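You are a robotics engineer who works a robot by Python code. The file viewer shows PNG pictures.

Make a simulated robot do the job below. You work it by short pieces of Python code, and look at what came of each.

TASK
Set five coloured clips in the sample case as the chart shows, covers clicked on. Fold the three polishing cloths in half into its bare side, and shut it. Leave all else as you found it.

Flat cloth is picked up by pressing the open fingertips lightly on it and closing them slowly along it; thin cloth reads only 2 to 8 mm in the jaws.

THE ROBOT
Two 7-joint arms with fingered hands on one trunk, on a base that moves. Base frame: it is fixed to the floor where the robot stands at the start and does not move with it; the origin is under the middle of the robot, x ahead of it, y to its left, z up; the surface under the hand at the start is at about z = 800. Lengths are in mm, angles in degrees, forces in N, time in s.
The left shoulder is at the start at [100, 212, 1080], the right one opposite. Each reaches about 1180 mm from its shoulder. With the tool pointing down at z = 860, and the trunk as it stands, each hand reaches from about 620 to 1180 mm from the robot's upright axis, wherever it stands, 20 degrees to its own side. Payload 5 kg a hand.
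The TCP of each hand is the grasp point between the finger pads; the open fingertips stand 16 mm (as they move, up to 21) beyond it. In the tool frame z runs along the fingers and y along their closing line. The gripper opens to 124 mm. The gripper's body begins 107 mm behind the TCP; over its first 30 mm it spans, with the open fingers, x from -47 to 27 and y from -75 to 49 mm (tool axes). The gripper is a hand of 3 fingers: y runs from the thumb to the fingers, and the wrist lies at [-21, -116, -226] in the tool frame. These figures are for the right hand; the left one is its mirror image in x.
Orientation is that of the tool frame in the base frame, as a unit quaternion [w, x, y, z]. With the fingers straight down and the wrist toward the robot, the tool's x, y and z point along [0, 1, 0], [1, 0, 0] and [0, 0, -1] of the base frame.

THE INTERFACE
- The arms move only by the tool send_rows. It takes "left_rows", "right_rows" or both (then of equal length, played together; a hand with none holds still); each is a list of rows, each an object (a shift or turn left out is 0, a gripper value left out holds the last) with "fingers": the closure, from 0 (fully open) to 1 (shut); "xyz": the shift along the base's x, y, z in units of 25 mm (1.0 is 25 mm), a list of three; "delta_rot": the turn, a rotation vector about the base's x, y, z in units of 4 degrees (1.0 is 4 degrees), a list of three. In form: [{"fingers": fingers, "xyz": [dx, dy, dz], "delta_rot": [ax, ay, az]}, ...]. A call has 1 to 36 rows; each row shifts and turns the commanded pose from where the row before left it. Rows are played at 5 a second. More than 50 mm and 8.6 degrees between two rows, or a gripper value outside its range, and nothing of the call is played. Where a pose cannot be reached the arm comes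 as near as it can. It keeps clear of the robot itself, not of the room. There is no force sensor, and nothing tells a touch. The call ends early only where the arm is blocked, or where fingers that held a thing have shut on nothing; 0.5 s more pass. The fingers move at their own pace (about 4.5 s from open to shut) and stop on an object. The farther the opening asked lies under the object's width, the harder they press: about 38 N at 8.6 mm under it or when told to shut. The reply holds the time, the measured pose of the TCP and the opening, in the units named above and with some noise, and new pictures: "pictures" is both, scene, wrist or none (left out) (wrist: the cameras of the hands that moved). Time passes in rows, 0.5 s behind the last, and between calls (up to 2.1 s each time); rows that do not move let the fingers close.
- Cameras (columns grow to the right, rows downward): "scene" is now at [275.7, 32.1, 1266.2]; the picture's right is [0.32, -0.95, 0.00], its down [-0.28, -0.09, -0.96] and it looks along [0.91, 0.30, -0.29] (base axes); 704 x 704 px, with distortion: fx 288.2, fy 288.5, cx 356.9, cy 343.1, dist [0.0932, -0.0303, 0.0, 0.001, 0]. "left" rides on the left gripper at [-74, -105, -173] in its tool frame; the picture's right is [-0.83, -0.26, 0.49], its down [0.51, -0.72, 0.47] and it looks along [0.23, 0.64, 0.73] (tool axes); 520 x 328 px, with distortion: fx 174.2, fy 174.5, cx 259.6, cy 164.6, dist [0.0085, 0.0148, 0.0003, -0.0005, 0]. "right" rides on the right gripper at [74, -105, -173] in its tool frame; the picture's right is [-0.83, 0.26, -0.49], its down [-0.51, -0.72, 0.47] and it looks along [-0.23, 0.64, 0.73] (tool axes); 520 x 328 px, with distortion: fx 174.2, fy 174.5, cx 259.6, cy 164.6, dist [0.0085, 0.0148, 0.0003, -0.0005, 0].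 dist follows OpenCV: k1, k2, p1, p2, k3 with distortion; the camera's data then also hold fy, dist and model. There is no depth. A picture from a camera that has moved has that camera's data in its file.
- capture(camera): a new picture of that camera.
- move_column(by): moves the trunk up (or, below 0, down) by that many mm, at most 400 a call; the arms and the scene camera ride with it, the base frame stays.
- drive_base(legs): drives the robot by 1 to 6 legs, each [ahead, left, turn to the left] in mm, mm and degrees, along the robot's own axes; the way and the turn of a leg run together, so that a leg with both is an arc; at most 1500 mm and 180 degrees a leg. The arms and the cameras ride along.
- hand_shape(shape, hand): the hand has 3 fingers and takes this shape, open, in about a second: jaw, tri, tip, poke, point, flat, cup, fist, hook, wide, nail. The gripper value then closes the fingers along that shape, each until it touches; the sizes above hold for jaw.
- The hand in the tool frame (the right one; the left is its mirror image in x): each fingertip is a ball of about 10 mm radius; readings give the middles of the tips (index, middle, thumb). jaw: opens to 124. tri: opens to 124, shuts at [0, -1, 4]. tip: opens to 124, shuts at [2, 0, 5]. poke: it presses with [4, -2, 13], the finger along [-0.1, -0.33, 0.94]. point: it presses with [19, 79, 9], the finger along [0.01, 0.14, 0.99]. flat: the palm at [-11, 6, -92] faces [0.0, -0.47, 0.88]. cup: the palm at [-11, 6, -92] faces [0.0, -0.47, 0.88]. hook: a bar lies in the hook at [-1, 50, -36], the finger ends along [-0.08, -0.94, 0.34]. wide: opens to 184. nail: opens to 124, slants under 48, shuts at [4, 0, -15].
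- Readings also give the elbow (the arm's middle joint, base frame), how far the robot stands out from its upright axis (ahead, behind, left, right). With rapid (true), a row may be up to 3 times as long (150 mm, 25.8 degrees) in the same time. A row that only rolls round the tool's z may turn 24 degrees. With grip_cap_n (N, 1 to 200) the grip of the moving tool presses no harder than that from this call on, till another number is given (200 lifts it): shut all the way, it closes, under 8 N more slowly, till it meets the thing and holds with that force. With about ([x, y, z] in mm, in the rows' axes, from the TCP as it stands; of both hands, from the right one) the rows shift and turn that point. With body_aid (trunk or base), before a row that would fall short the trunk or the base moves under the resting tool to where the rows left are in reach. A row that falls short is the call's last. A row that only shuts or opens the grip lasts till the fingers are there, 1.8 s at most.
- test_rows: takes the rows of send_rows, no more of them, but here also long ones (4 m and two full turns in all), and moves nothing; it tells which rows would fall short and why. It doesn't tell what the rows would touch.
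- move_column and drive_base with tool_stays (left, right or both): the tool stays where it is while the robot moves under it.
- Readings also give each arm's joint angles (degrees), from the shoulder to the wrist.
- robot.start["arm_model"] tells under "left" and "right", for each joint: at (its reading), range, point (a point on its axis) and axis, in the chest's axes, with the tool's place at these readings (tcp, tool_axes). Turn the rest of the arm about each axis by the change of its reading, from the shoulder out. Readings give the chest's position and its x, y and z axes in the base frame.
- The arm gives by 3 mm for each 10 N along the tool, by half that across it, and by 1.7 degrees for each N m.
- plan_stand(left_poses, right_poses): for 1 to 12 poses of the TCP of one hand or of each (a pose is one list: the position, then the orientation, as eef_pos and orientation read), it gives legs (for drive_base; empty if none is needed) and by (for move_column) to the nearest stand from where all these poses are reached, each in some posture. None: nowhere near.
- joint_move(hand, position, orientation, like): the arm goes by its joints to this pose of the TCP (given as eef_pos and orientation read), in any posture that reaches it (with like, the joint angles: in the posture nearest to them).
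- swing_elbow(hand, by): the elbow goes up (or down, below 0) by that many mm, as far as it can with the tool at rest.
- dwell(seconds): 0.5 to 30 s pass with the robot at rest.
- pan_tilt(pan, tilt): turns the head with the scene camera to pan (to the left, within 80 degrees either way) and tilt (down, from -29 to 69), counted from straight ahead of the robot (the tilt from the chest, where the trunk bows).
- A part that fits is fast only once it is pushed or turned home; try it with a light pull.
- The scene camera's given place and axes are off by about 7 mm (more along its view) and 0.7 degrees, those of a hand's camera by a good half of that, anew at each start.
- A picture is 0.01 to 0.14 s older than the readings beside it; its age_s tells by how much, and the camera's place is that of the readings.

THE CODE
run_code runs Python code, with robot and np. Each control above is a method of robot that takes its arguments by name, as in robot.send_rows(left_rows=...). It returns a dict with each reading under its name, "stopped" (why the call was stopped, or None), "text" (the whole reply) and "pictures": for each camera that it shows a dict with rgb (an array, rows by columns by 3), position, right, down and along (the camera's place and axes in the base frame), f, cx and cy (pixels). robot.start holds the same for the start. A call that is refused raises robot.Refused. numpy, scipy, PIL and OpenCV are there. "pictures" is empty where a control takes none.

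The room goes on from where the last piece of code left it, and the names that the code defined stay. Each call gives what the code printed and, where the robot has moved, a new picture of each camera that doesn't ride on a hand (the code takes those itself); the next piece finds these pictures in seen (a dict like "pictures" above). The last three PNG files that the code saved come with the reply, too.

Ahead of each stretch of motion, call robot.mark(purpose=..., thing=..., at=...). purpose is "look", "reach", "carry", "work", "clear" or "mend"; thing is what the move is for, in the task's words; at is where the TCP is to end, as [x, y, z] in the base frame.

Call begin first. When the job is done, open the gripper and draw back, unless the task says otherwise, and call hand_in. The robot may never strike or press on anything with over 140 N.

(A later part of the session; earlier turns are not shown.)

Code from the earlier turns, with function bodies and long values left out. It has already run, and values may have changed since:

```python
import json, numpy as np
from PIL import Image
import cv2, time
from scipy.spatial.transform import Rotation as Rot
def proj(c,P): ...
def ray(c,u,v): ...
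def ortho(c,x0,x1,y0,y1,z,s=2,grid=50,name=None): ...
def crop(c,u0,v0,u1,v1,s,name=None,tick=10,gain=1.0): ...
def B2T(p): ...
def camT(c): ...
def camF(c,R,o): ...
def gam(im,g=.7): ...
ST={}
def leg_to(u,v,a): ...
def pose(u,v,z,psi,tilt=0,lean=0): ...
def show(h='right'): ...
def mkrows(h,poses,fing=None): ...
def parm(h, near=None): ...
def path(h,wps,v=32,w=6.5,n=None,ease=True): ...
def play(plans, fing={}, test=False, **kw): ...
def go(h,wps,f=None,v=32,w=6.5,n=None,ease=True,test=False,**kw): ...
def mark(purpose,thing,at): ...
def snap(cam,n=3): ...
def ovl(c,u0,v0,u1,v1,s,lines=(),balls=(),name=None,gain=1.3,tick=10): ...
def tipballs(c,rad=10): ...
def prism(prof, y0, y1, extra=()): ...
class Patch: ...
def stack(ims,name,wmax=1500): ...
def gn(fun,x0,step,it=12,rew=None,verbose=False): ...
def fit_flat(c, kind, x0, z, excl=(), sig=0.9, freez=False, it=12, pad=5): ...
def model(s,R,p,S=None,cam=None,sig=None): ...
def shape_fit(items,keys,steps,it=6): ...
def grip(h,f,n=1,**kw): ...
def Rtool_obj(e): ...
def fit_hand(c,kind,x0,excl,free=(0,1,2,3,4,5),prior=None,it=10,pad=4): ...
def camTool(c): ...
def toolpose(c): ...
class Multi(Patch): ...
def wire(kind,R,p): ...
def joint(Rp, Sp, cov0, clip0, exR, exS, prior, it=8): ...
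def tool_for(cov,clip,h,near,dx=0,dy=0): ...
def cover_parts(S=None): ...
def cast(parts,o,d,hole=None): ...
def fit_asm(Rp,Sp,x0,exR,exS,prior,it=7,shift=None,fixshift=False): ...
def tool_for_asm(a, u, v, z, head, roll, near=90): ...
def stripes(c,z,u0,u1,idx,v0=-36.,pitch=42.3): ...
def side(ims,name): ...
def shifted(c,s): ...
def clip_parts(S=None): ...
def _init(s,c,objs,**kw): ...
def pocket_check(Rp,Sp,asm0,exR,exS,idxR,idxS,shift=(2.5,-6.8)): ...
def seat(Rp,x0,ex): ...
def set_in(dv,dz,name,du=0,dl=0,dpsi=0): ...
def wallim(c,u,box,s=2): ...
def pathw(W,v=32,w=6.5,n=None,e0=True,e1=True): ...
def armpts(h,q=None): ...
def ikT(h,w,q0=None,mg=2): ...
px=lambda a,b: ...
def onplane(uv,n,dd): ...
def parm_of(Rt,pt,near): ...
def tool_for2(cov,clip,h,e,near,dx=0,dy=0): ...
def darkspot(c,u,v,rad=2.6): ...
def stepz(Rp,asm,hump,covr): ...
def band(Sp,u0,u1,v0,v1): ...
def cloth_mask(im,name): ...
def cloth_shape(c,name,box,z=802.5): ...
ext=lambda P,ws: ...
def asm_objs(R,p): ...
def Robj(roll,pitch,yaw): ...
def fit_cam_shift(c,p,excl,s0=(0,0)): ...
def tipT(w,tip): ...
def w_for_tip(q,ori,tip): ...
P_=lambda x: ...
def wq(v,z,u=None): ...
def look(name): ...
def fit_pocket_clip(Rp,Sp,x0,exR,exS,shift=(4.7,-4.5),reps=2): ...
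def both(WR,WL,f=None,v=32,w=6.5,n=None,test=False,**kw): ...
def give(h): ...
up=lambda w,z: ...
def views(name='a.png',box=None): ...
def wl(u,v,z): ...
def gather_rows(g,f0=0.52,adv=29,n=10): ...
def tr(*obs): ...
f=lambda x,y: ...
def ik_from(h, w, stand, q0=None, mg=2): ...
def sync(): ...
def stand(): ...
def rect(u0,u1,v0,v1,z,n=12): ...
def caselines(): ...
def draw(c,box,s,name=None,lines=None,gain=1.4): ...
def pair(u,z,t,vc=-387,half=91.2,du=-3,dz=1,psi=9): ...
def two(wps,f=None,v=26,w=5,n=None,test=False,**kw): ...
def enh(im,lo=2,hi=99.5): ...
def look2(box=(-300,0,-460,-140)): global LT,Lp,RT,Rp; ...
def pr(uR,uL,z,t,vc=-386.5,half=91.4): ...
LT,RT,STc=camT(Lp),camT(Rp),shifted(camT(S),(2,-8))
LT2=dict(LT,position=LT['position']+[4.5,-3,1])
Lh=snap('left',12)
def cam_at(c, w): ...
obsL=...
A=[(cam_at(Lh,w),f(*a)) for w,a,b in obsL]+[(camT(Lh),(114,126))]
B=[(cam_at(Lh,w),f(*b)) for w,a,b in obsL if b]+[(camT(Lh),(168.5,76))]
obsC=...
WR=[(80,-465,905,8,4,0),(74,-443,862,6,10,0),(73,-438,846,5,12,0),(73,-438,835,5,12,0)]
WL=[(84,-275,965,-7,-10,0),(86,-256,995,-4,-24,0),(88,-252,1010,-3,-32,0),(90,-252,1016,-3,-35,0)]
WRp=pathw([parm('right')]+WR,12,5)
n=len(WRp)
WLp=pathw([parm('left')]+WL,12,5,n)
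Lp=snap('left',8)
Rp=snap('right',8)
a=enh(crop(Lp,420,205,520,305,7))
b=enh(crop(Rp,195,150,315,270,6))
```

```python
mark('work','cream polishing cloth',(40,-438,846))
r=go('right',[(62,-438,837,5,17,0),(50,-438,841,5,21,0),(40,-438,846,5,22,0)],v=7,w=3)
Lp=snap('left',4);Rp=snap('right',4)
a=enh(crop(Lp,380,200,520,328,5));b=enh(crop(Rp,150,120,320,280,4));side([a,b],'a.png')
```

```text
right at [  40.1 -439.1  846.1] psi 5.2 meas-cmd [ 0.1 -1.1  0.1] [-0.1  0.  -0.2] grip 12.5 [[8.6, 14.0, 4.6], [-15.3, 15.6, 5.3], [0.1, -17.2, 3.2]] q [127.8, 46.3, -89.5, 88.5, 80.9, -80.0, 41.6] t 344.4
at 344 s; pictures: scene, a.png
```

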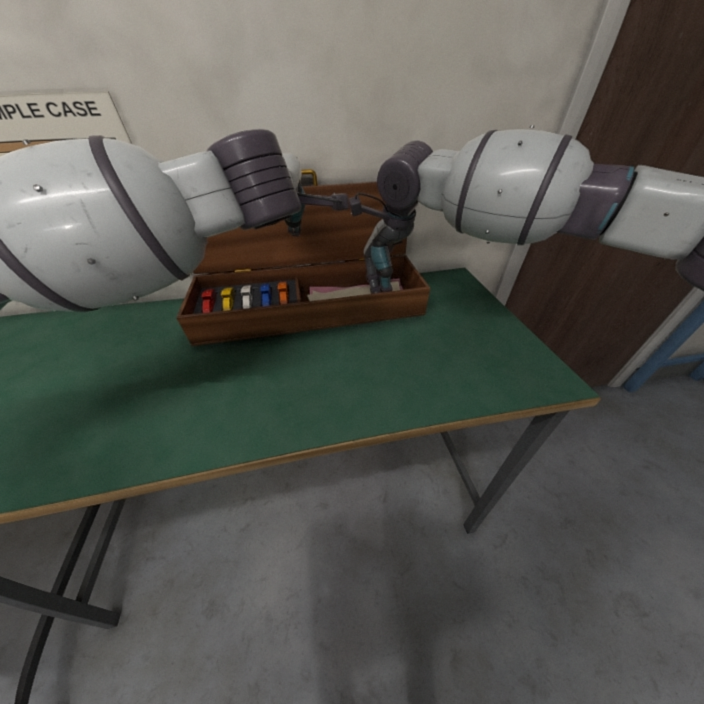

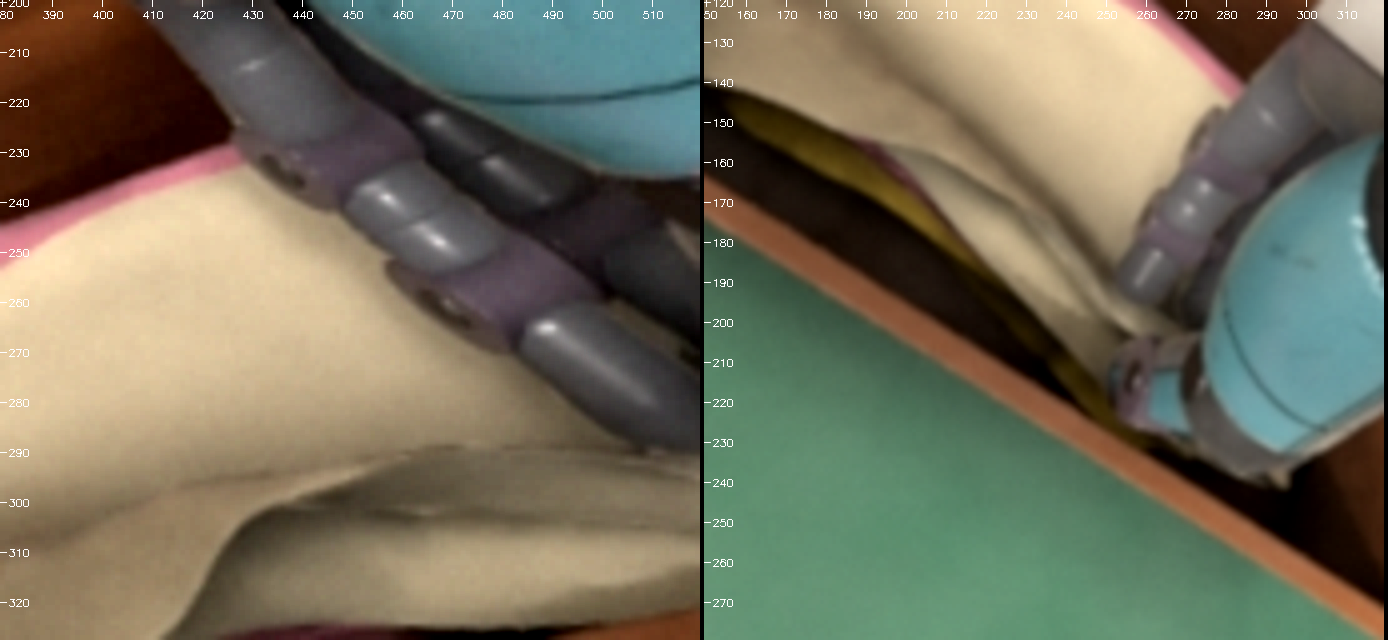

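```python
mark('clear','cream polishing cloth',(60,-480,950))
r=go('right',[(36,-438,858,5,24,0),(36,-440,885,5,20,0),(48,-460,925,7,9,0),(60,-480,950,9,2,0)],v=14,w=5)
Lp=snap('left',6);Rp=snap('right',8)
Image.fromarray(enh(crop(Rp,65,100,290,280,5))).save('a.png')
o2=ortho(camT(Rp),-20,200,-560,-210,822,s=3,grid=50);Image.fromarray(gam(o2,.7)).save('c.png')
```

```text
right at [  59.7 -480.4  949.6] psi 9.0 meas-cmd [-0.3 -0.4 -0.4] [-0.  0. -0.] grip 12.5 [[8.6, 14.0, 4.6], [-15.3, 15.6, 5.3], [0.1, -17.2, 3.2]] q [132.7, 55.5, -86.1, 98.2, 72.9, -70.7, 40.1] t 347.1
at 347 s; pictures: scene, a.png, c.png
```

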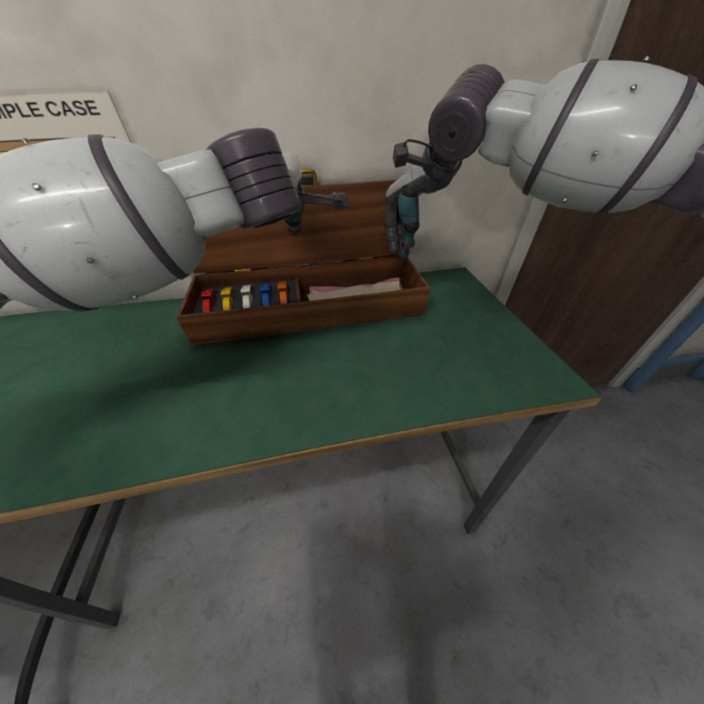

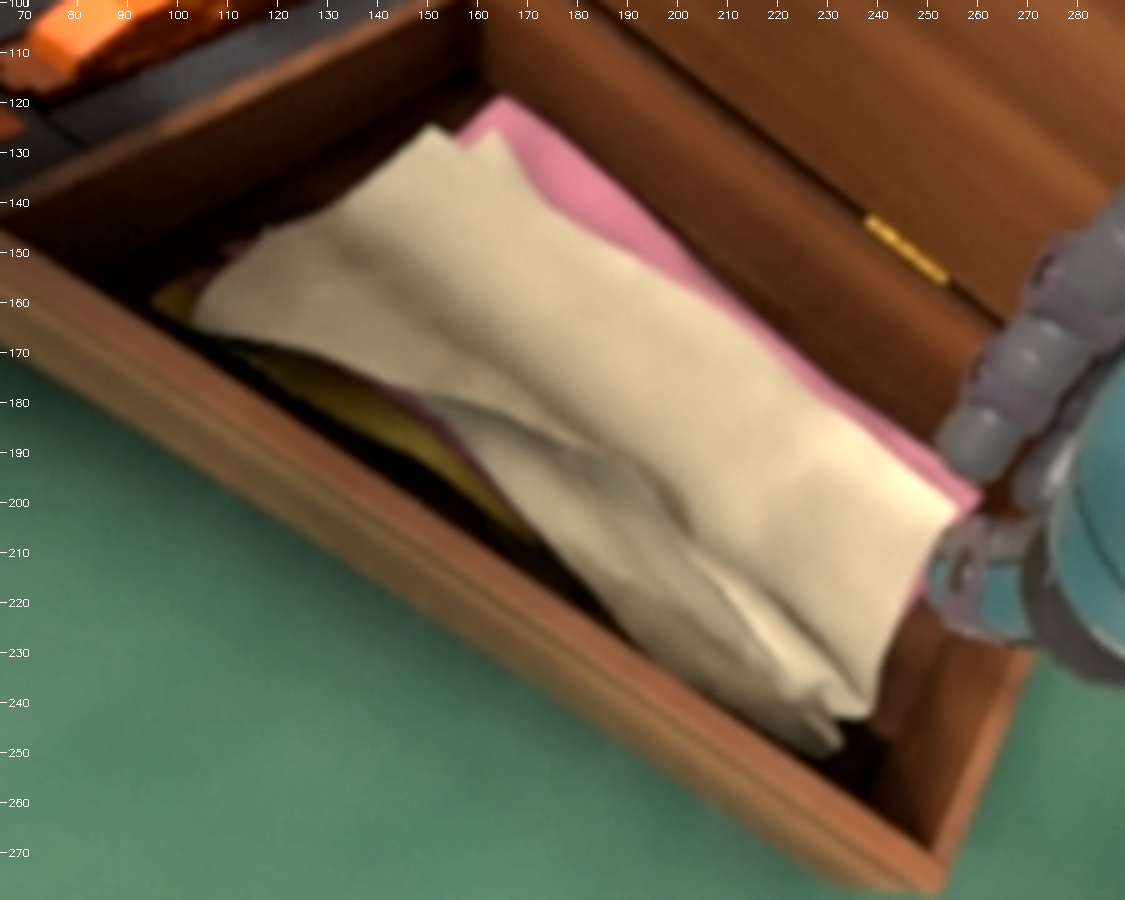

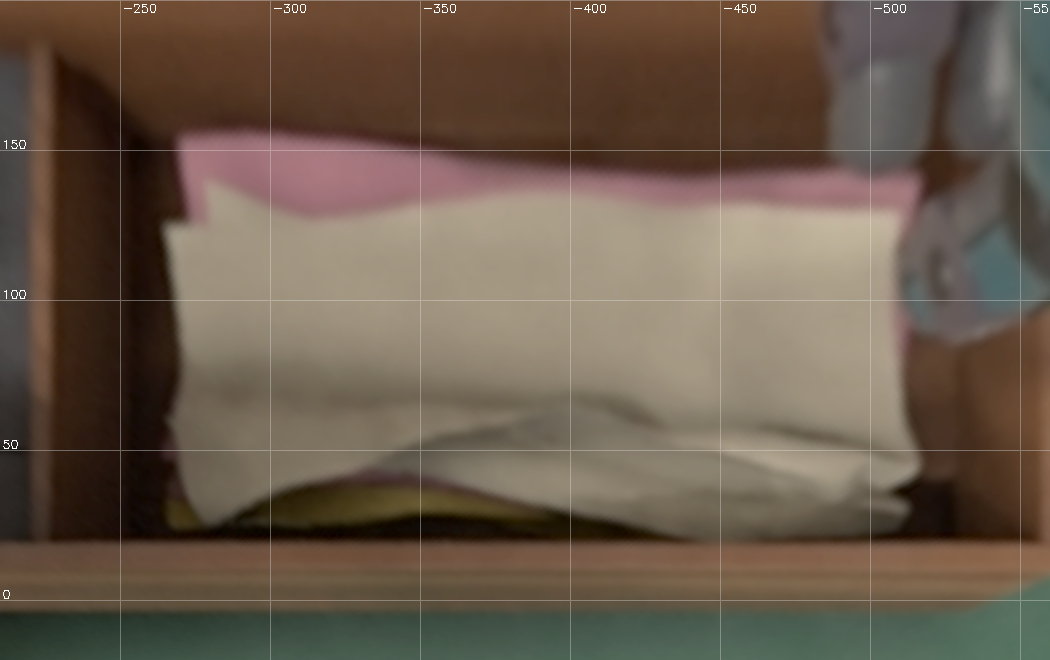

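```python
WR=[(10,-490,955,9,-6,0),(-50,-500,945,9,-16,0),(-80,-500,935,9,-22,0)]
WL=[(105,-260,1050,-2,-47,0),(128,-267,1080,-1,-60,0),(148,-269,1089,0,-66,0)]
both(WR,WL,v=20,test=True)
for w in[(184.6,-269,1073,0,-66,0),(120,-269,1065,0,-48,0),(40,-269,1020,0,-45,0),(-30,-269,885,0,-45,0),(-30,-269,885,0,-35,0)]:
    q,e,pts=ikT('left',w);print(w,q.round(),round(e,1),pts[3].round(),pts[5].round())
mark('reach','sample case lid handle',(148,-269,1089))
WRp=pathw([parm('right')]+WR,18,5);WLp=pathw([parm('left')]+WL,18,5);n=max(len(WRp),len(WLp))
r=play({'right':pathw([parm('right')]+WR,18,5,n),'left':pathw([parm('left')]+WL,18,5,n)},{'right':0.9,'left':0.85})
print('elbows',B2T(ST['left_elbow']).round(),B2T(ST['right_elbow']).round())
Lp,Rp=views('b.png')
```

```text
10 rows: every row is in reach
left fingertips at the last pose, as now bent (base frame): [[929.0, 226.0, 1105.0], [923.0, 248.0, 1105.0], [911.0, 230.0, 1070.0]]
right fingertips at the last pose, as now bent (base frame): [[751.0, -27.0, 936.0], [760.0, -50.0, 936.0], [725.0, -46.0, 926.0]]
(184.6, -269, 1073, 0, -66, 0) [107.  19. -66.  94. -24. -62.  77.] 0.0 [-286.  119.  938.] [ -69. -248. 1059.]
(120, -269, 1065, 0, -48, 0) [114.  22. -68. 103.   2. -76.  69.] 0.0 [-281.  143.  990.] [-125. -248. 1130.]
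(40, -269, 1020, 0, -45, 0) [115.  26. -74. 115.   4. -85.  75.] 0.0 [-294.  173.  995.] [-201. -248. 1098.]
(-30, -269, 885, 0, -45, 0) [ 81.  21. -58. 122. -20. -82.  59.] 0.0 [-395.  128.  763.] [-271. -248.  963.]
(-30, -269, 885, 0, -35, 0) [113.  29. -86. 121.   7. -89.  85.] 0.0 [-307.  192.  978.] [-254. -248. 1003.]
right at [ -80.3 -500.7  935.4] psi 9.1 meas-cmd [-0.3 -0.7  0.4] [ 0.2 -0.3 -0.1] grip 12.5 [[8.6, 14.0, 4.6], [-16.7, 15.7, 3.8], [0.1, -17.2, 3.2]] q [126.1, 78.0, -86.1, 132.8, 41.9, -58.1, 63.7] t 349.5
left at [ 147.2 -270.  1089.1] psi 0.1 meas-cmd [-0.8 -1.   0.1] [-0.  -0.1 -0. ] grip 17.5 [[-8.4, 19.2, 4.5], [15.4, 18.8, 4.1], [-0.1, -20.2, 3.8]] q [121.4, 24.3, -84.2, 99.8, -16.2, -70.9, 89.8] t 349.5
elbows [-281.  157. 1043.] [-526. -909. 1081.]
at 349 s; pictures: scene, b.png
```

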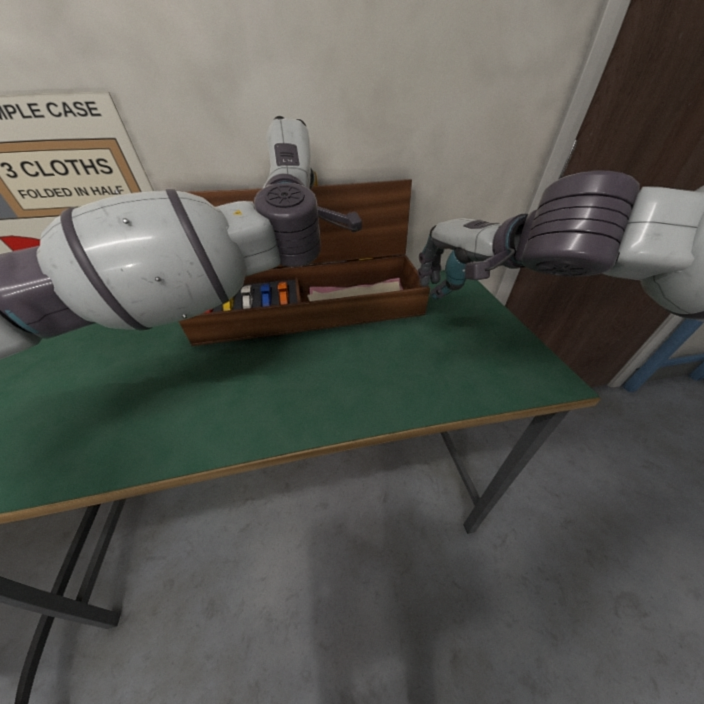

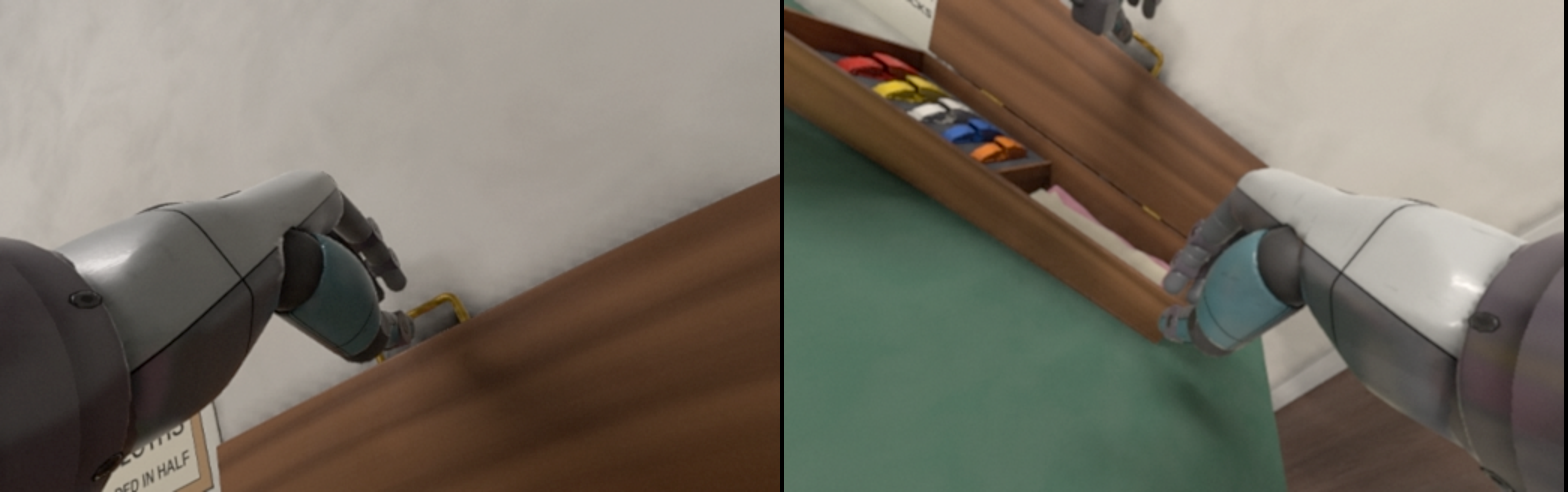

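```python
Lg=snap('left',14)
def handle_lines(ub,zb,v0,v1,r=4.5,ang=97,L=26):
    a=np.radians(ang);d=np.array([-np.cos(a),0,np.sin(a)])
    p0,p1=np.array([ub,v0,zb]),np.array([ub,v1,zb])
    return [np.linspace(p0,p1,10),np.linspace(p0,p0-d*L,5),np.linspace(p1,p1-d*L,5)]
def lidedge(u,z): return [np.linspace((u,-150,z),(u,-400,z),20)]
Ls=handle_lines(191,1070,-229,-306)+lidedge(193,1044)
tp=[(tipT(parm('left'),t),10) for t in ST['left_fingertips']]
a=ovl(camT(Lg),235,170,335,255,8,lines=Ls,balls=tp,gain=1.6)
b=ovl(camT(Lh),105,60,205,145,8,lines=Ls,gain=1.4)
side([a,b],'a.png')
```

```text
at 349 s; pictures: a.png
```

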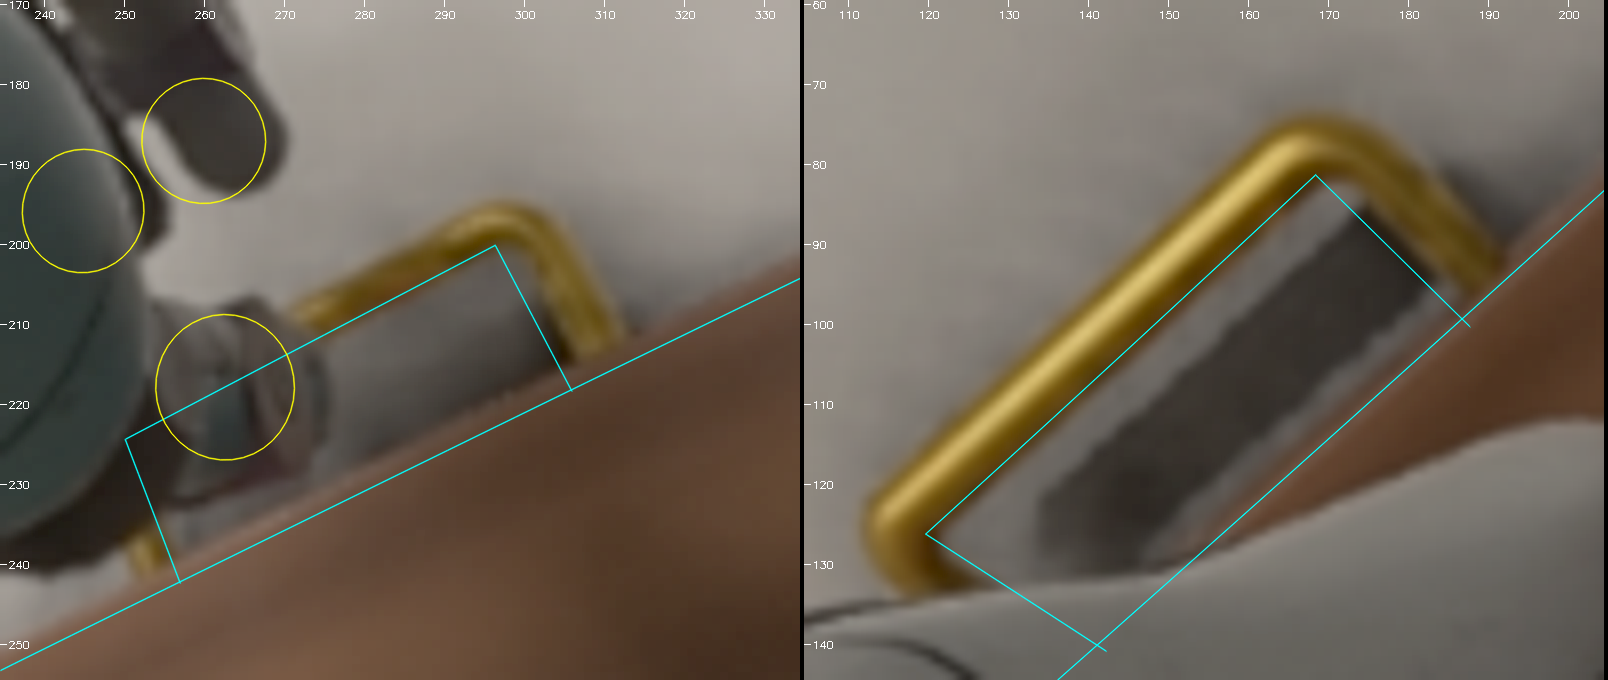

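```python
from scipy.optimize import least_squares
def brass(c,box):
    im=c['rgb'].astype(float);R_,G_,B_=im[...,0],im[...,1],im[...,2]
    s=(G_-B_)/(R_+G_+B_+30)
    m=np.clip((s-0.075)/0.10,0,1);M=np.zeros_like(m);u0,v0,u1,v1=box;M[v0:v1,u0:u1]=m[v0:v1,u0:u1];return M
mg_,mh_=brass(Lg,(268,190,316,216)),brass(Lh,(108,70,196,134))
side([cv2.resize((mg_[170:255,235:335]*255).astype(np.uint8),None,fx=6,fy=6)[...,None].repeat(3,2),cv2.resize((mh_[60:145,105:205]*255).astype(np.uint8),None,fx=6,fy=6)[...,None].repeat(3,2)],'a.png')
def cen(M,p0,p1,half,ts):
    p0,p1=np.array(p0,float),np.array(p1,float);d=(p1-p0)/np.linalg.norm(p1-p0);n=np.array([-d[1],d[0]]);out=[];W=[]
    for t in ts:
        c=p0+(p1-p0)*t;s=np.linspace(-half,half,61);P=c+s[:,None]*n
        w=cv2.remap(M.astype(np.float32),P[:,0].astype(np.float32)[None],P[:,1].astype(np.float32)[None],cv2.INTER_LINEAR)[0]
        k=w>0.45*w.max();lo,hi=s[k].min(),s[k].max();out.append(c+n*(lo+hi)/2);W.append(hi-lo)
    return np.array(out),np.mean(W)
ts=np.linspace(0,1,6)
Gbar,w1=cen(mg_,(275,208),(290,200),6,ts);Gleg,w2=cen(mg_,(304,203.5),(308,210),6,ts)
Hbar,w3=cen(mh_,(122,118),(158,85),8,ts);Hleg,w4=cen(mh_,(177,81.5),(186,91),7,ts)
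print(w1,w2,w3,w4);print(Gbar.round(1),Gleg.round(1),Hbar.round(1),Hleg.round(1))
```

```text
5.066666666666667 6.766666666666668 8.977777777777776 7.661111111111111
[[275.4 208.7]
 [278.4 207.1]
 [281.4 205.5]
 [284.4 204. ]
 [287.5 202.5]
 [290.4 200.8]] [[304.3 203.3]
 [305.1 204.6]
 [305.7 206. ]
 [306.2 207.5]
 [306.8 209. ]
 [307.5 210.3]] [[122.5 118.6]
 [129.7 112. ]
 [137.  105.5]
 [144.2  98.9]
 [151.3  92.2]
 [158.5  85.6]] [[177.1  81.4]
 [178.6  83.6]
 [180.6  85.3]
 [182.7  86.9]
 [184.4  88.9]
 [186.3  90.7]]
at 349 s; pictures: a.png
```

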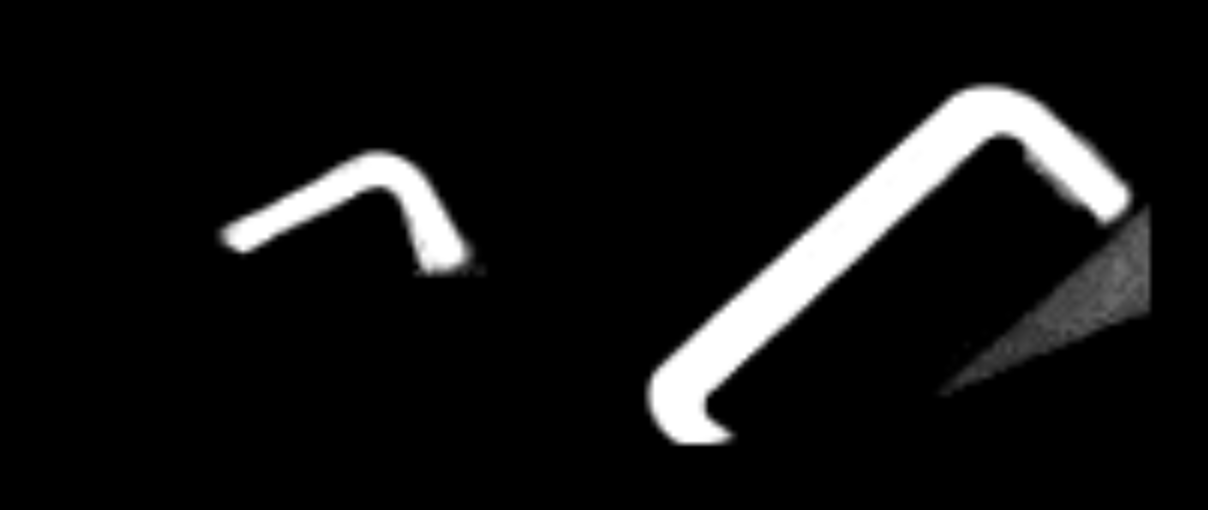

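```python
def fixcam(c,mode):
    d=dict(c);r_,dn,al=[np.array(c[k]) for k in('right','down','along')]
    dx,dy=3.3/174,-0.5/174
    if mode=='rot':
        M=Rot.from_rotvec(-dx*dn+dy*r_).as_matrix()
        for k in('right','down','along'): d[k]=M@np.array(c[k])
    if mode=='tr': d['position']=np.array(c['position'])-225*(dx*r_+dy*dn)
    return d
def dline(c,P0,P1,pts):
    a,b=proj(c,[P0,P1]);d=(b-a)/np.linalg.norm(b-a);return (pts-a)@np.array([-d[1],d[0]])
for mode in('none','rot','tr'):
    G,H=fixcam(camT(Lg),mode),fixcam(camT(Lh),mode)
    AA=[(fixcam(c,mode),uv) for c,uv in A];BB=[(fixcam(c,mode),uv) for c,uv in B]
    def res(x):
        ub,zb,v0,v1,e=x;a=np.radians(97);d=np.array([-np.cos(a),0,np.sin(a)]);p0,p1=np.array([ub,v0,zb]),np.array([ub,v1,zb])
        out=[dline(G,p0,p1,Gbar),dline(H,p0,p1,Hbar),dline(G,p1,p1-20*d,Gleg)*.7,dline(H,p1,p1-20*d,Hleg)*.7,dline(G,p0,p0-20*d,np.array([[251.8,238.5]]))]
        out+=[(proj(c,p0+e*(d+[0,1,0]))[0]-uv)*.5 for c,uv in AA]+[(proj(c,p1+e*(d-[0,1,0]))[0]-uv)*.5 for c,uv in BB]
        return np.concatenate(out)
    s=least_squares(res,[191,1072,-228,-308,0],loss='soft_l1');print(mode,s.x.round(1),np.sqrt(np.mean(s.fun**2)).round(2),'index tip px',proj(G,tp[0][0]).round(1))
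    # lid's top edge on the ray plane of Lg
    for px in((262,237.3),(300,217.7)):
        dd=ray(G,*px);o=G['position'];print('   lid edge',[ (o+dd*(u-o[0])/dd[0]).round(1).tolist() for u in(188,196)])
```

```text
none [ 1.9050e+02  1.0733e+03 -2.2480e+02 -3.1260e+02 -8.0000e-01] 0.61 index tip px [[259.9 187. ]]
   lid edge [[188.0, -239.0, 1047.2], [196.0, -235.5, 1046.6]]
   lid edge [[188.0, -299.5, 1048.1], [196.0, -298.0, 1047.5]]
rot [ 192.2 1075.9 -220.2 -308.7    0. ] 0.94 index tip px [[263.2 186.5]]
   lid edge [[188.0, -234.1, 1048.4], [196.0, -230.4, 1047.9]]
   lid edge [[188.0, -295.2, 1049.6], [196.0, -293.6, 1049.1]]
tr [ 1.918e+02  1.075e+03 -2.207e+02 -3.087e+02 -7.000e-01] 0.63 index tip px [[263.2 186.5]]
   lid edge [[188.0, -234.5, 1048.4], [196.0, -231.0, 1047.8]]
   lid edge [[188.0, -295.4, 1049.3], [196.0, -293.9, 1048.8]]
at 349 s; pictures: none, as the robot has not moved
```

```python
mark('reach','sample case lid handle',(184,-266,1078))
r=go('left',[(162,-266.5,1086.3,0,-70,0),(175,-266,1081.6,0,-70,0),(184,-266,1078.3,0,-70,0)],f=0.88,v=8,w=3);print(give('left'))
Lg2=snap('left',10);Rp=snap('right',8)
G=fixcam(camT(Lg2),'tr')
Ls=handle_lines(192,1075.4,-220.6,-308.7)+lidedge(192,1048.7)
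tp=[(tipT(parm('left'),t),10) for t in ST['left_fingertips']]
a=ovl(G,225,150,325,240,8,lines=Ls,balls=tp,gain=1.6)
b=crop(Rp,200,0,270,60,10,gain=1.4)
side([a,b],'a.png')
```

```text
left at [ 183.2 -266.7 1078.5] psi 0.3 meas-cmd [-0.8 -0.7  0.2] [ 0.2 -0.  -0.1] grip 15.2 [[-7.7, 17.5, 5.3], [16.9, 17.2, 5.6], [0.0, -18.2, 4.5]] q [119.9, 22.8, -85.1, 93.5, -23.1, -66.8, 94.4] t 351.2
[-0.78289482 -0.68794943  0.2       ]
at 351 s; pictures: scene, a.png
```

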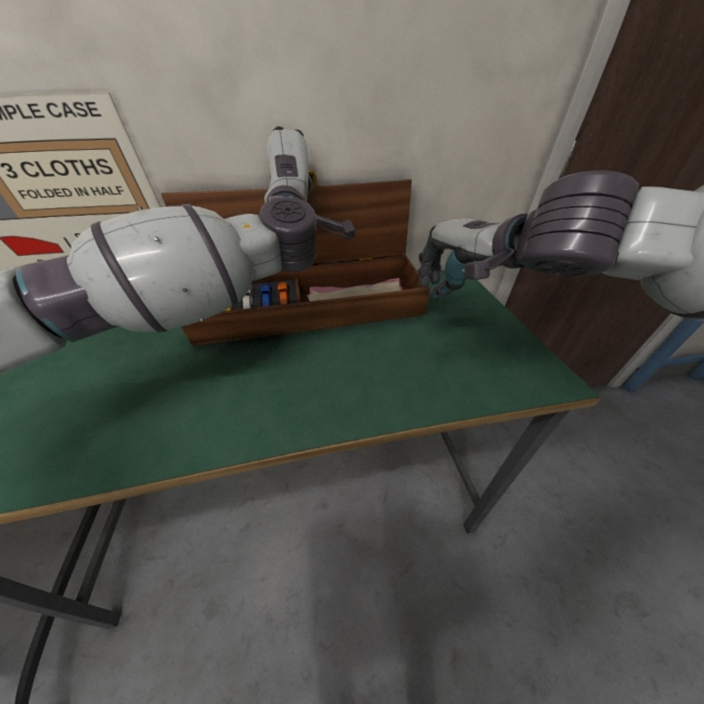

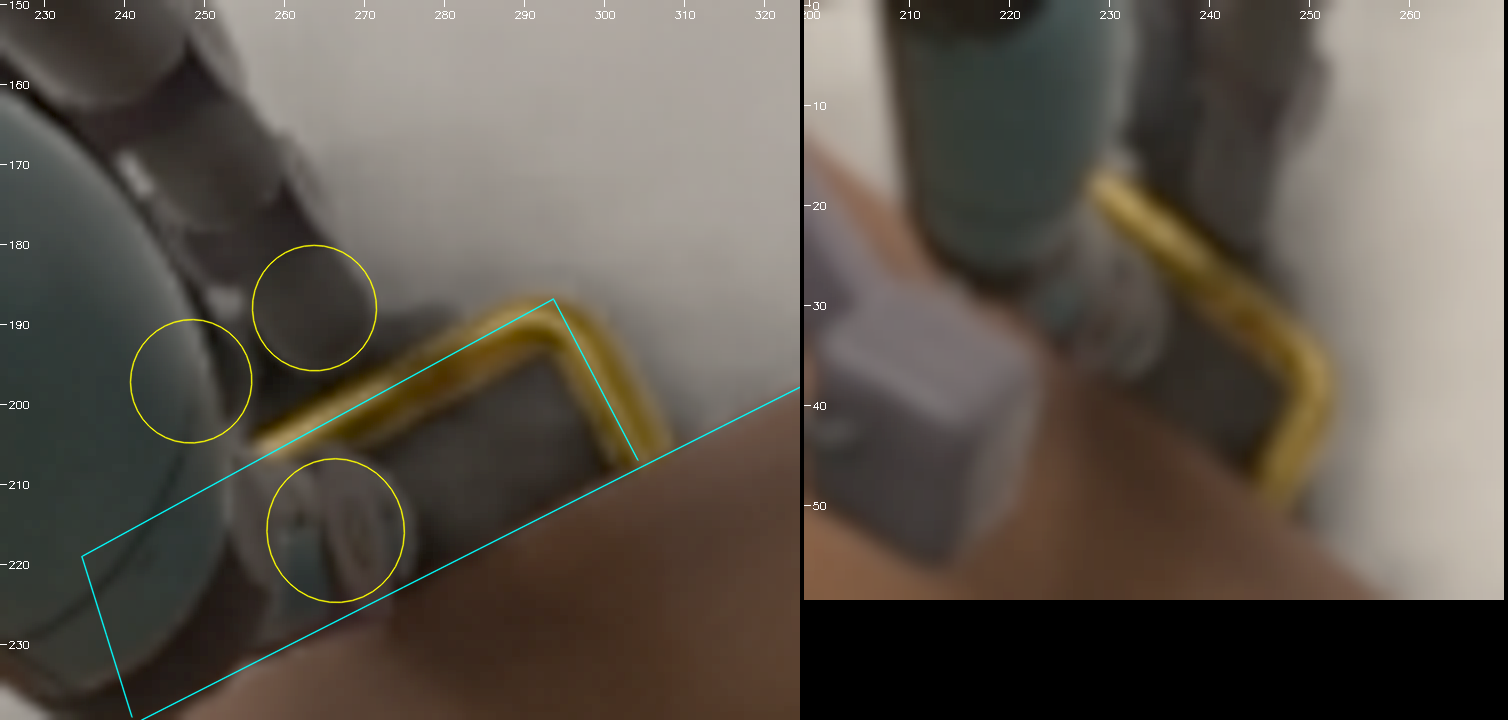

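```python
r=go('left',[(187,-266,1077.4,0,-70,0)],n=2);print(give('left'))
r=grip('left',1.0,n=2,grip_cap_n=15);print(give('left'))
Lg2=snap('left',6)
G=fixcam(camT(Lg2),'tr')
tp=[(tipT(parm('left'),t)+give('left'),10) for t in ST['left_fingertips']];print([p.round(1) for p,_ in tp])
ovl(G,225,150,325,240,8,lines=Ls,balls=tp,gain=1.6,name='a.png')
```

```text
left at [ 186.4 -267.2 1078.1] psi 0.3 meas-cmd [-0.6 -1.2  0.7] [ 0.2 -0.  -0.1] grip 15.2 [[-7.7, 17.5, 5.3], [16.9, 17.2, 5.6], [-0.1, -18.0, 3.3]] q [119.8, 22.5, -85.0, 92.9, -23.2, -66.5, 94.5] t 351.9
[-0.62814623 -1.23344125  0.7       ]
left at [ 186.2 -267.5 1077.9] psi -0.1 meas-cmd [-0.8 -1.5  0.5] [ 0.2 -0.1  0. ] grip 5.7 [[-8.5, 9.8, 4.6], [14.9, 11.3, 3.6], [0.1, -10.1, 3.4]] q [119.8, 22.5, -85.0, 92.9, -23.2, -66.4, 94.5] t 353.9
[-0.78642713 -1.50720603  0.5       ]
[array([ 193.9, -276. , 1085.5]), array([ 193.5, -252.6, 1087.3]), array([ 186. , -267.4, 1067.2])]
at 354 s; pictures: scene, a.png
```

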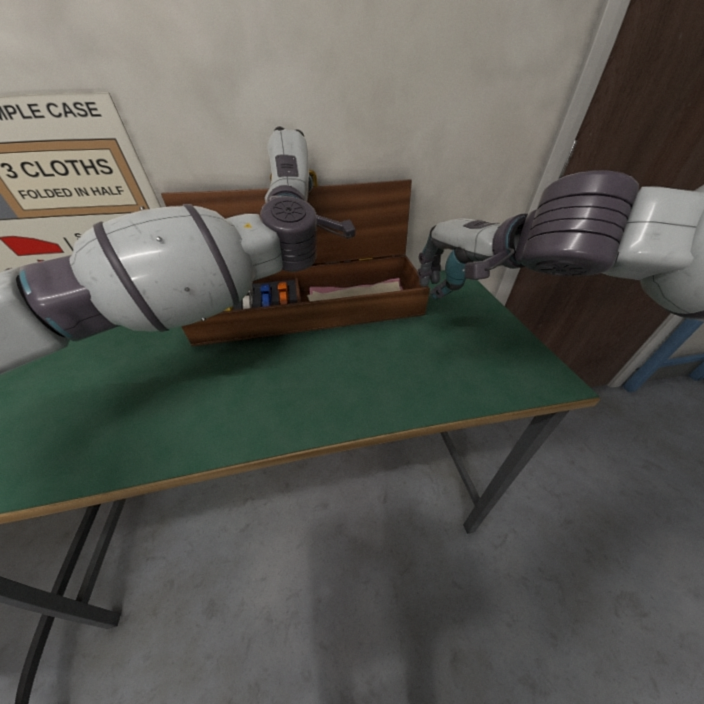

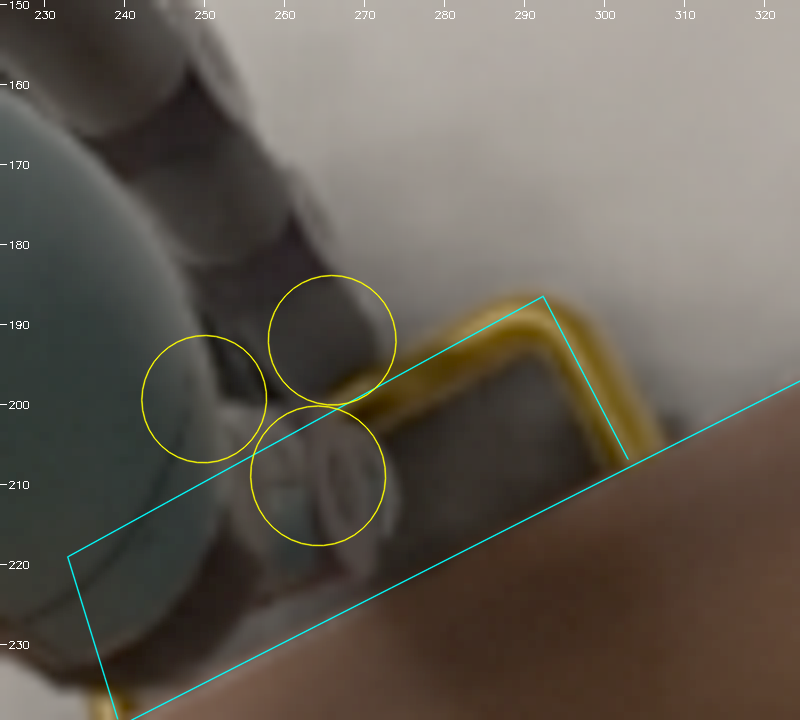

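```python
def bar_in_tool(c,p0=(276,198),p1=(286,192),y=0.2):
    M=brass(c,(262,175,300,210));P,w=cen(M,p0,p1,7,np.linspace(0,1,5));out=[]
    for mode in('tr','none'):
        cc=fixcam(c,mode);o=(np.array(cc['position'])-c['tp'])@c['tR']
        q=[]
        for p in P:
            d=ray(cc,*p)@c['tR'];q.append(o+d*(y-o[1])/d[1])
        out.append(np.mean(q,0).round(1))
    return out,w
print(bar_in_tool(Lg2))
```

```text
([array([-23.2,   0.2,  11.2]), array([-26.8,   0.2,  14.2])], np.float64(7.046666666666667))
at 354 s; pictures: none, as the robot has not moved
```

```python
mark('reach','sample case lid handle',(190,-266,1075))
P=np.array([(187,-266,1077.2,0,-70.5,0),(187,-266,1076.6,0,-72,0),(188,-266,1075.8,0,-74.5,0),(189.8,-266,1075.1,0,-76,0),(191,-266,1074.8,0,-76,0)])
r=play({'left':P},{'left':[.895]*5});print(give('left'))
r=grip('left',1.0,n=2,grip_cap_n=15);print(give('left'))
Lg2=snap('left',6)
print(bar_in_tool(Lg2,(276,194),(286,188)))
crop(Lg2,225,150,325,240,8,'a.png',gain=1.6)
```

```text
left at [ 190.3 -266.4 1075.8] psi -0.6 meas-cmd [-0.7 -0.4  1. ] [-0.  -0.   0.2] grip 14.1 [[-7.6, 13.6, 5.1], [15.0, 15.4, 4.3], [-0.1, -15.2, 2.2]] q [118.5, 22.1, -86.4, 91.0, -32.4, -66.6, 99.6] t 355.4
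[-0.68199314 -0.41010916  1.        ]
left at [ 190.7 -266.7 1075.8] psi -0.9 meas-cmd [-0.3 -0.7  1. ] [-0.1 -0.1  0.2] grip 8.0 [[-7.7, 11.1, 5.3], [15.9, 12.3, 4.4], [-0.4, -12.9, 2.4]] q [118.5, 22.1, -86.4, 90.9, -32.4, -66.5, 99.7] t 356.5
[-0.33037862 -0.68645538  1.        ]
([array([-26.8,   0.2,   5.9]), array([-30.4,   0.2,   8.9])], np.float64(6.673333333333332))
at 357 s; pictures: scene, a.png
```

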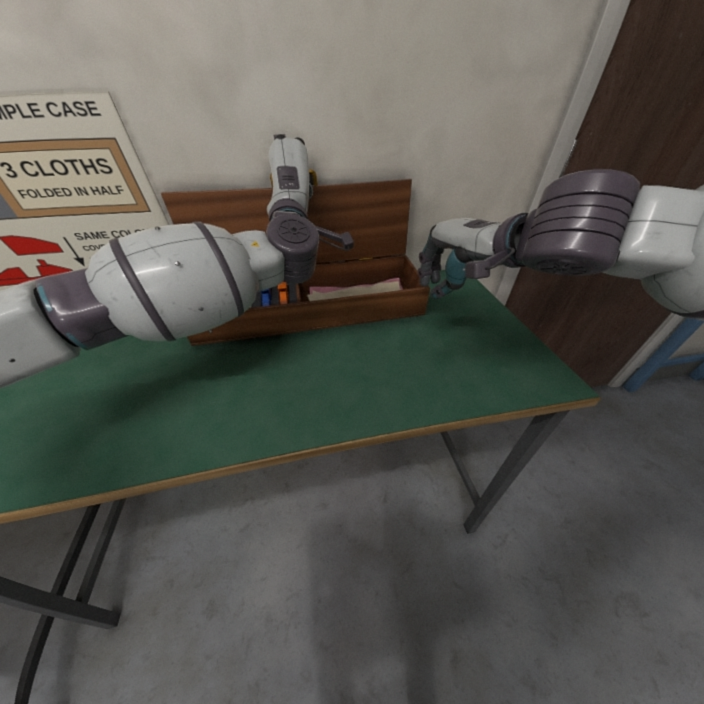

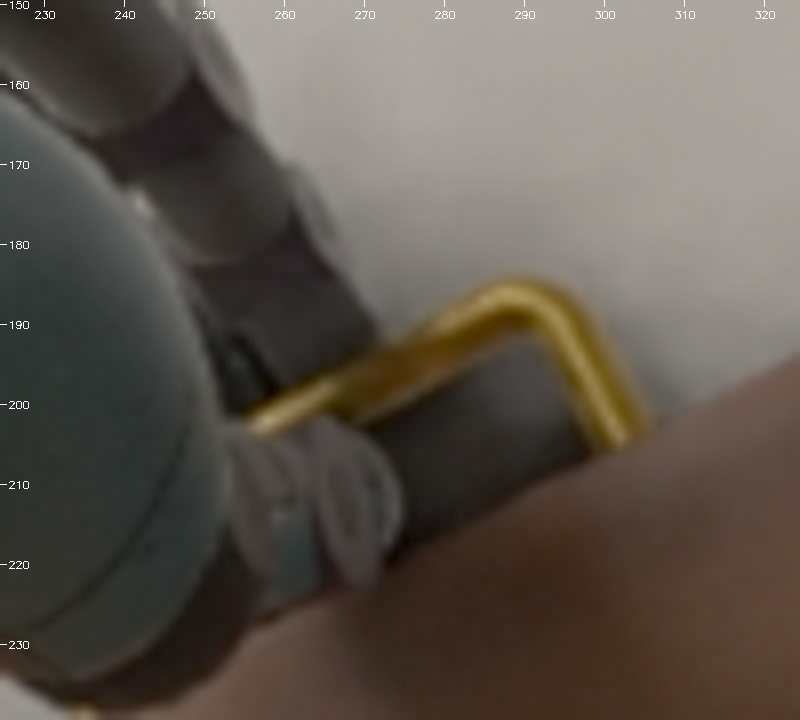

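```python
print('hinge R knuckle',*tr((RT,(238.8,157.5)),(LT2,(314,132.5)),(STc,(365.5,259.2))))
print('hinge ends',*tr((RT,(230,151)),(LT2,(305,139))),*tr((RT,(247.5,164)),(LT2,(323,126))))
print('hinge L knuckle',*tr((STc,(242,270.3)),(fixcam(cam_at(Lh,(89.2,-252.5,1016.6,-2.9,-35,0)),'tr'),f(359,405))))
HU,HZ=175.,877.
bar0=np.array([195.9,1073.9]);RAD=np.hypot(bar0[0]-HU,bar0[1]-HZ);A0=np.degrees(np.arctan2(bar0[1]-HZ,HU-bar0[0]));print(RAD,A0)
def lidpose(a,th,dep,rad=None,v=-266.):
    # bar at angle a (0 = shut), tool tilted by -th, bar at tool z = dep
    rad=RAD if rad is None else rad;a_,t_=np.radians(a),np.radians(th)
    b=np.array([HU-rad*np.cos(a_),HZ+rad*np.sin(a_)]);z=np.array([np.sin(t_),-np.cos(t_)]);y=np.array([np.cos(t_),np.sin(t_)])
    p=b-dep*z+0.6*y;return (p[0],v,p[1],0,-th,0)
print(np.round(lidpose(A0,76,5.5),1))
ARC=[(A0-4,75,5.5),(86,70,5),(78,62,4),(68,52,3),(56,44,2),(44,40,2),(32,38,2),(20,37,2),(10,36,2),(2,35,2)]
W=[lidpose(*x) for x in ARC];print(np.round(W,1))
go('left',W,v=25,test=True)
```

```text
hinge R knuckle [ 174.4 -426.3  876.5] [[-0.4, -0.7], [0.3, -0.3], [0.3, 0.2]]
hinge ends [ 178.8 -407.9  870.9] [[0.3, -0.4], [0.3, 0.3]] [ 184.2 -448.4  864.3] [[-0.1, 0.2], [-0.1, -0.2]]
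hinge L knuckle [ 161.3 -113.1  882.3] [[-0.1, -0.2], [0.2, 0.1]]
198.00611101680684 96.05898772397833
[ 190.7 -266.  1075.8    0.   -76.     0. ]
[[ 177.  -266.  1076.9    0.   -75.     0. ]
 [ 156.7 -266.  1076.8    0.   -70.     0. ]
 [ 130.6 -266.  1073.1    0.   -62.     0. ]
 [  98.8 -266.  1062.9    0.   -52.     0. ]
 [  63.3 -266.  1043.     0.   -44.     0. ]
 [  31.7 -266.  1016.5    0.   -40.     0. ]
 [   6.3 -266.   983.9    0.   -38.     0. ]
 [ -11.8 -266.   946.7    0.   -37.     0. ]
 [ -20.7 -266.   913.4    0.   -36.     0. ]
 [ -23.5 -266.   885.9    0.   -35.     0. ]]
16 rows: every row is in reach
left fingertips at the last pose, as now bent (base frame): [[760.0, 194.0, 888.0], [756.0, 217.0, 890.0], [738.0, 197.0, 877.0]]
at 357 s; pictures: scene
```

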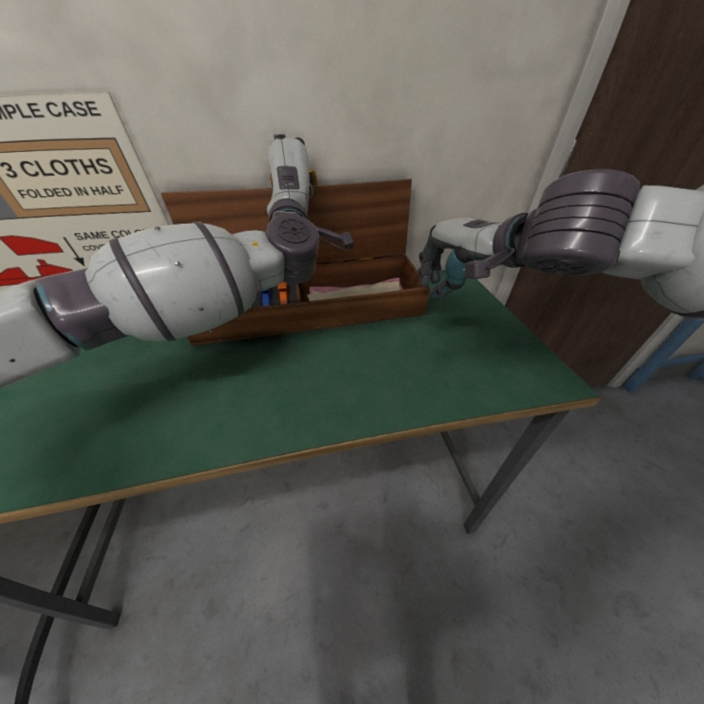

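```python
mark('work','sample case lid',W[1])
r=go('left',W[:2],v=8,w=3);print(give('left'))
Lg2=snap('left',4);print(bar_in_tool(Lg2,(276,194),(286,188)))
Rp=snap('right',3)
side([crop(Lg2,225,150,325,240,6,gain=1.6),draw(Rp,(0,0,330,230),3)],'a.png')
```

```text
left at [ 156.5 -266.3 1078.4] psi -0.2 meas-cmd [-0.1 -0.3  1.6] [-0.2 -0.2  0.1] grip 6.8 [[-9.5, 10.2, 4.5], [16.0, 11.1, 3.7], [0.6, -13.5, 2.8]] q [119.4, 24.2, -84.9, 98.0, -23.4, -69.5, 93.2] t 358.2
[-0.14769687 -0.31758414  1.60230563]
([array([-26.7,   0.2,   7.5]), array([-30.3,   0.2,  10.5])], np.float64(5.786666666666666))
at 358 s; pictures: scene, a.png
```

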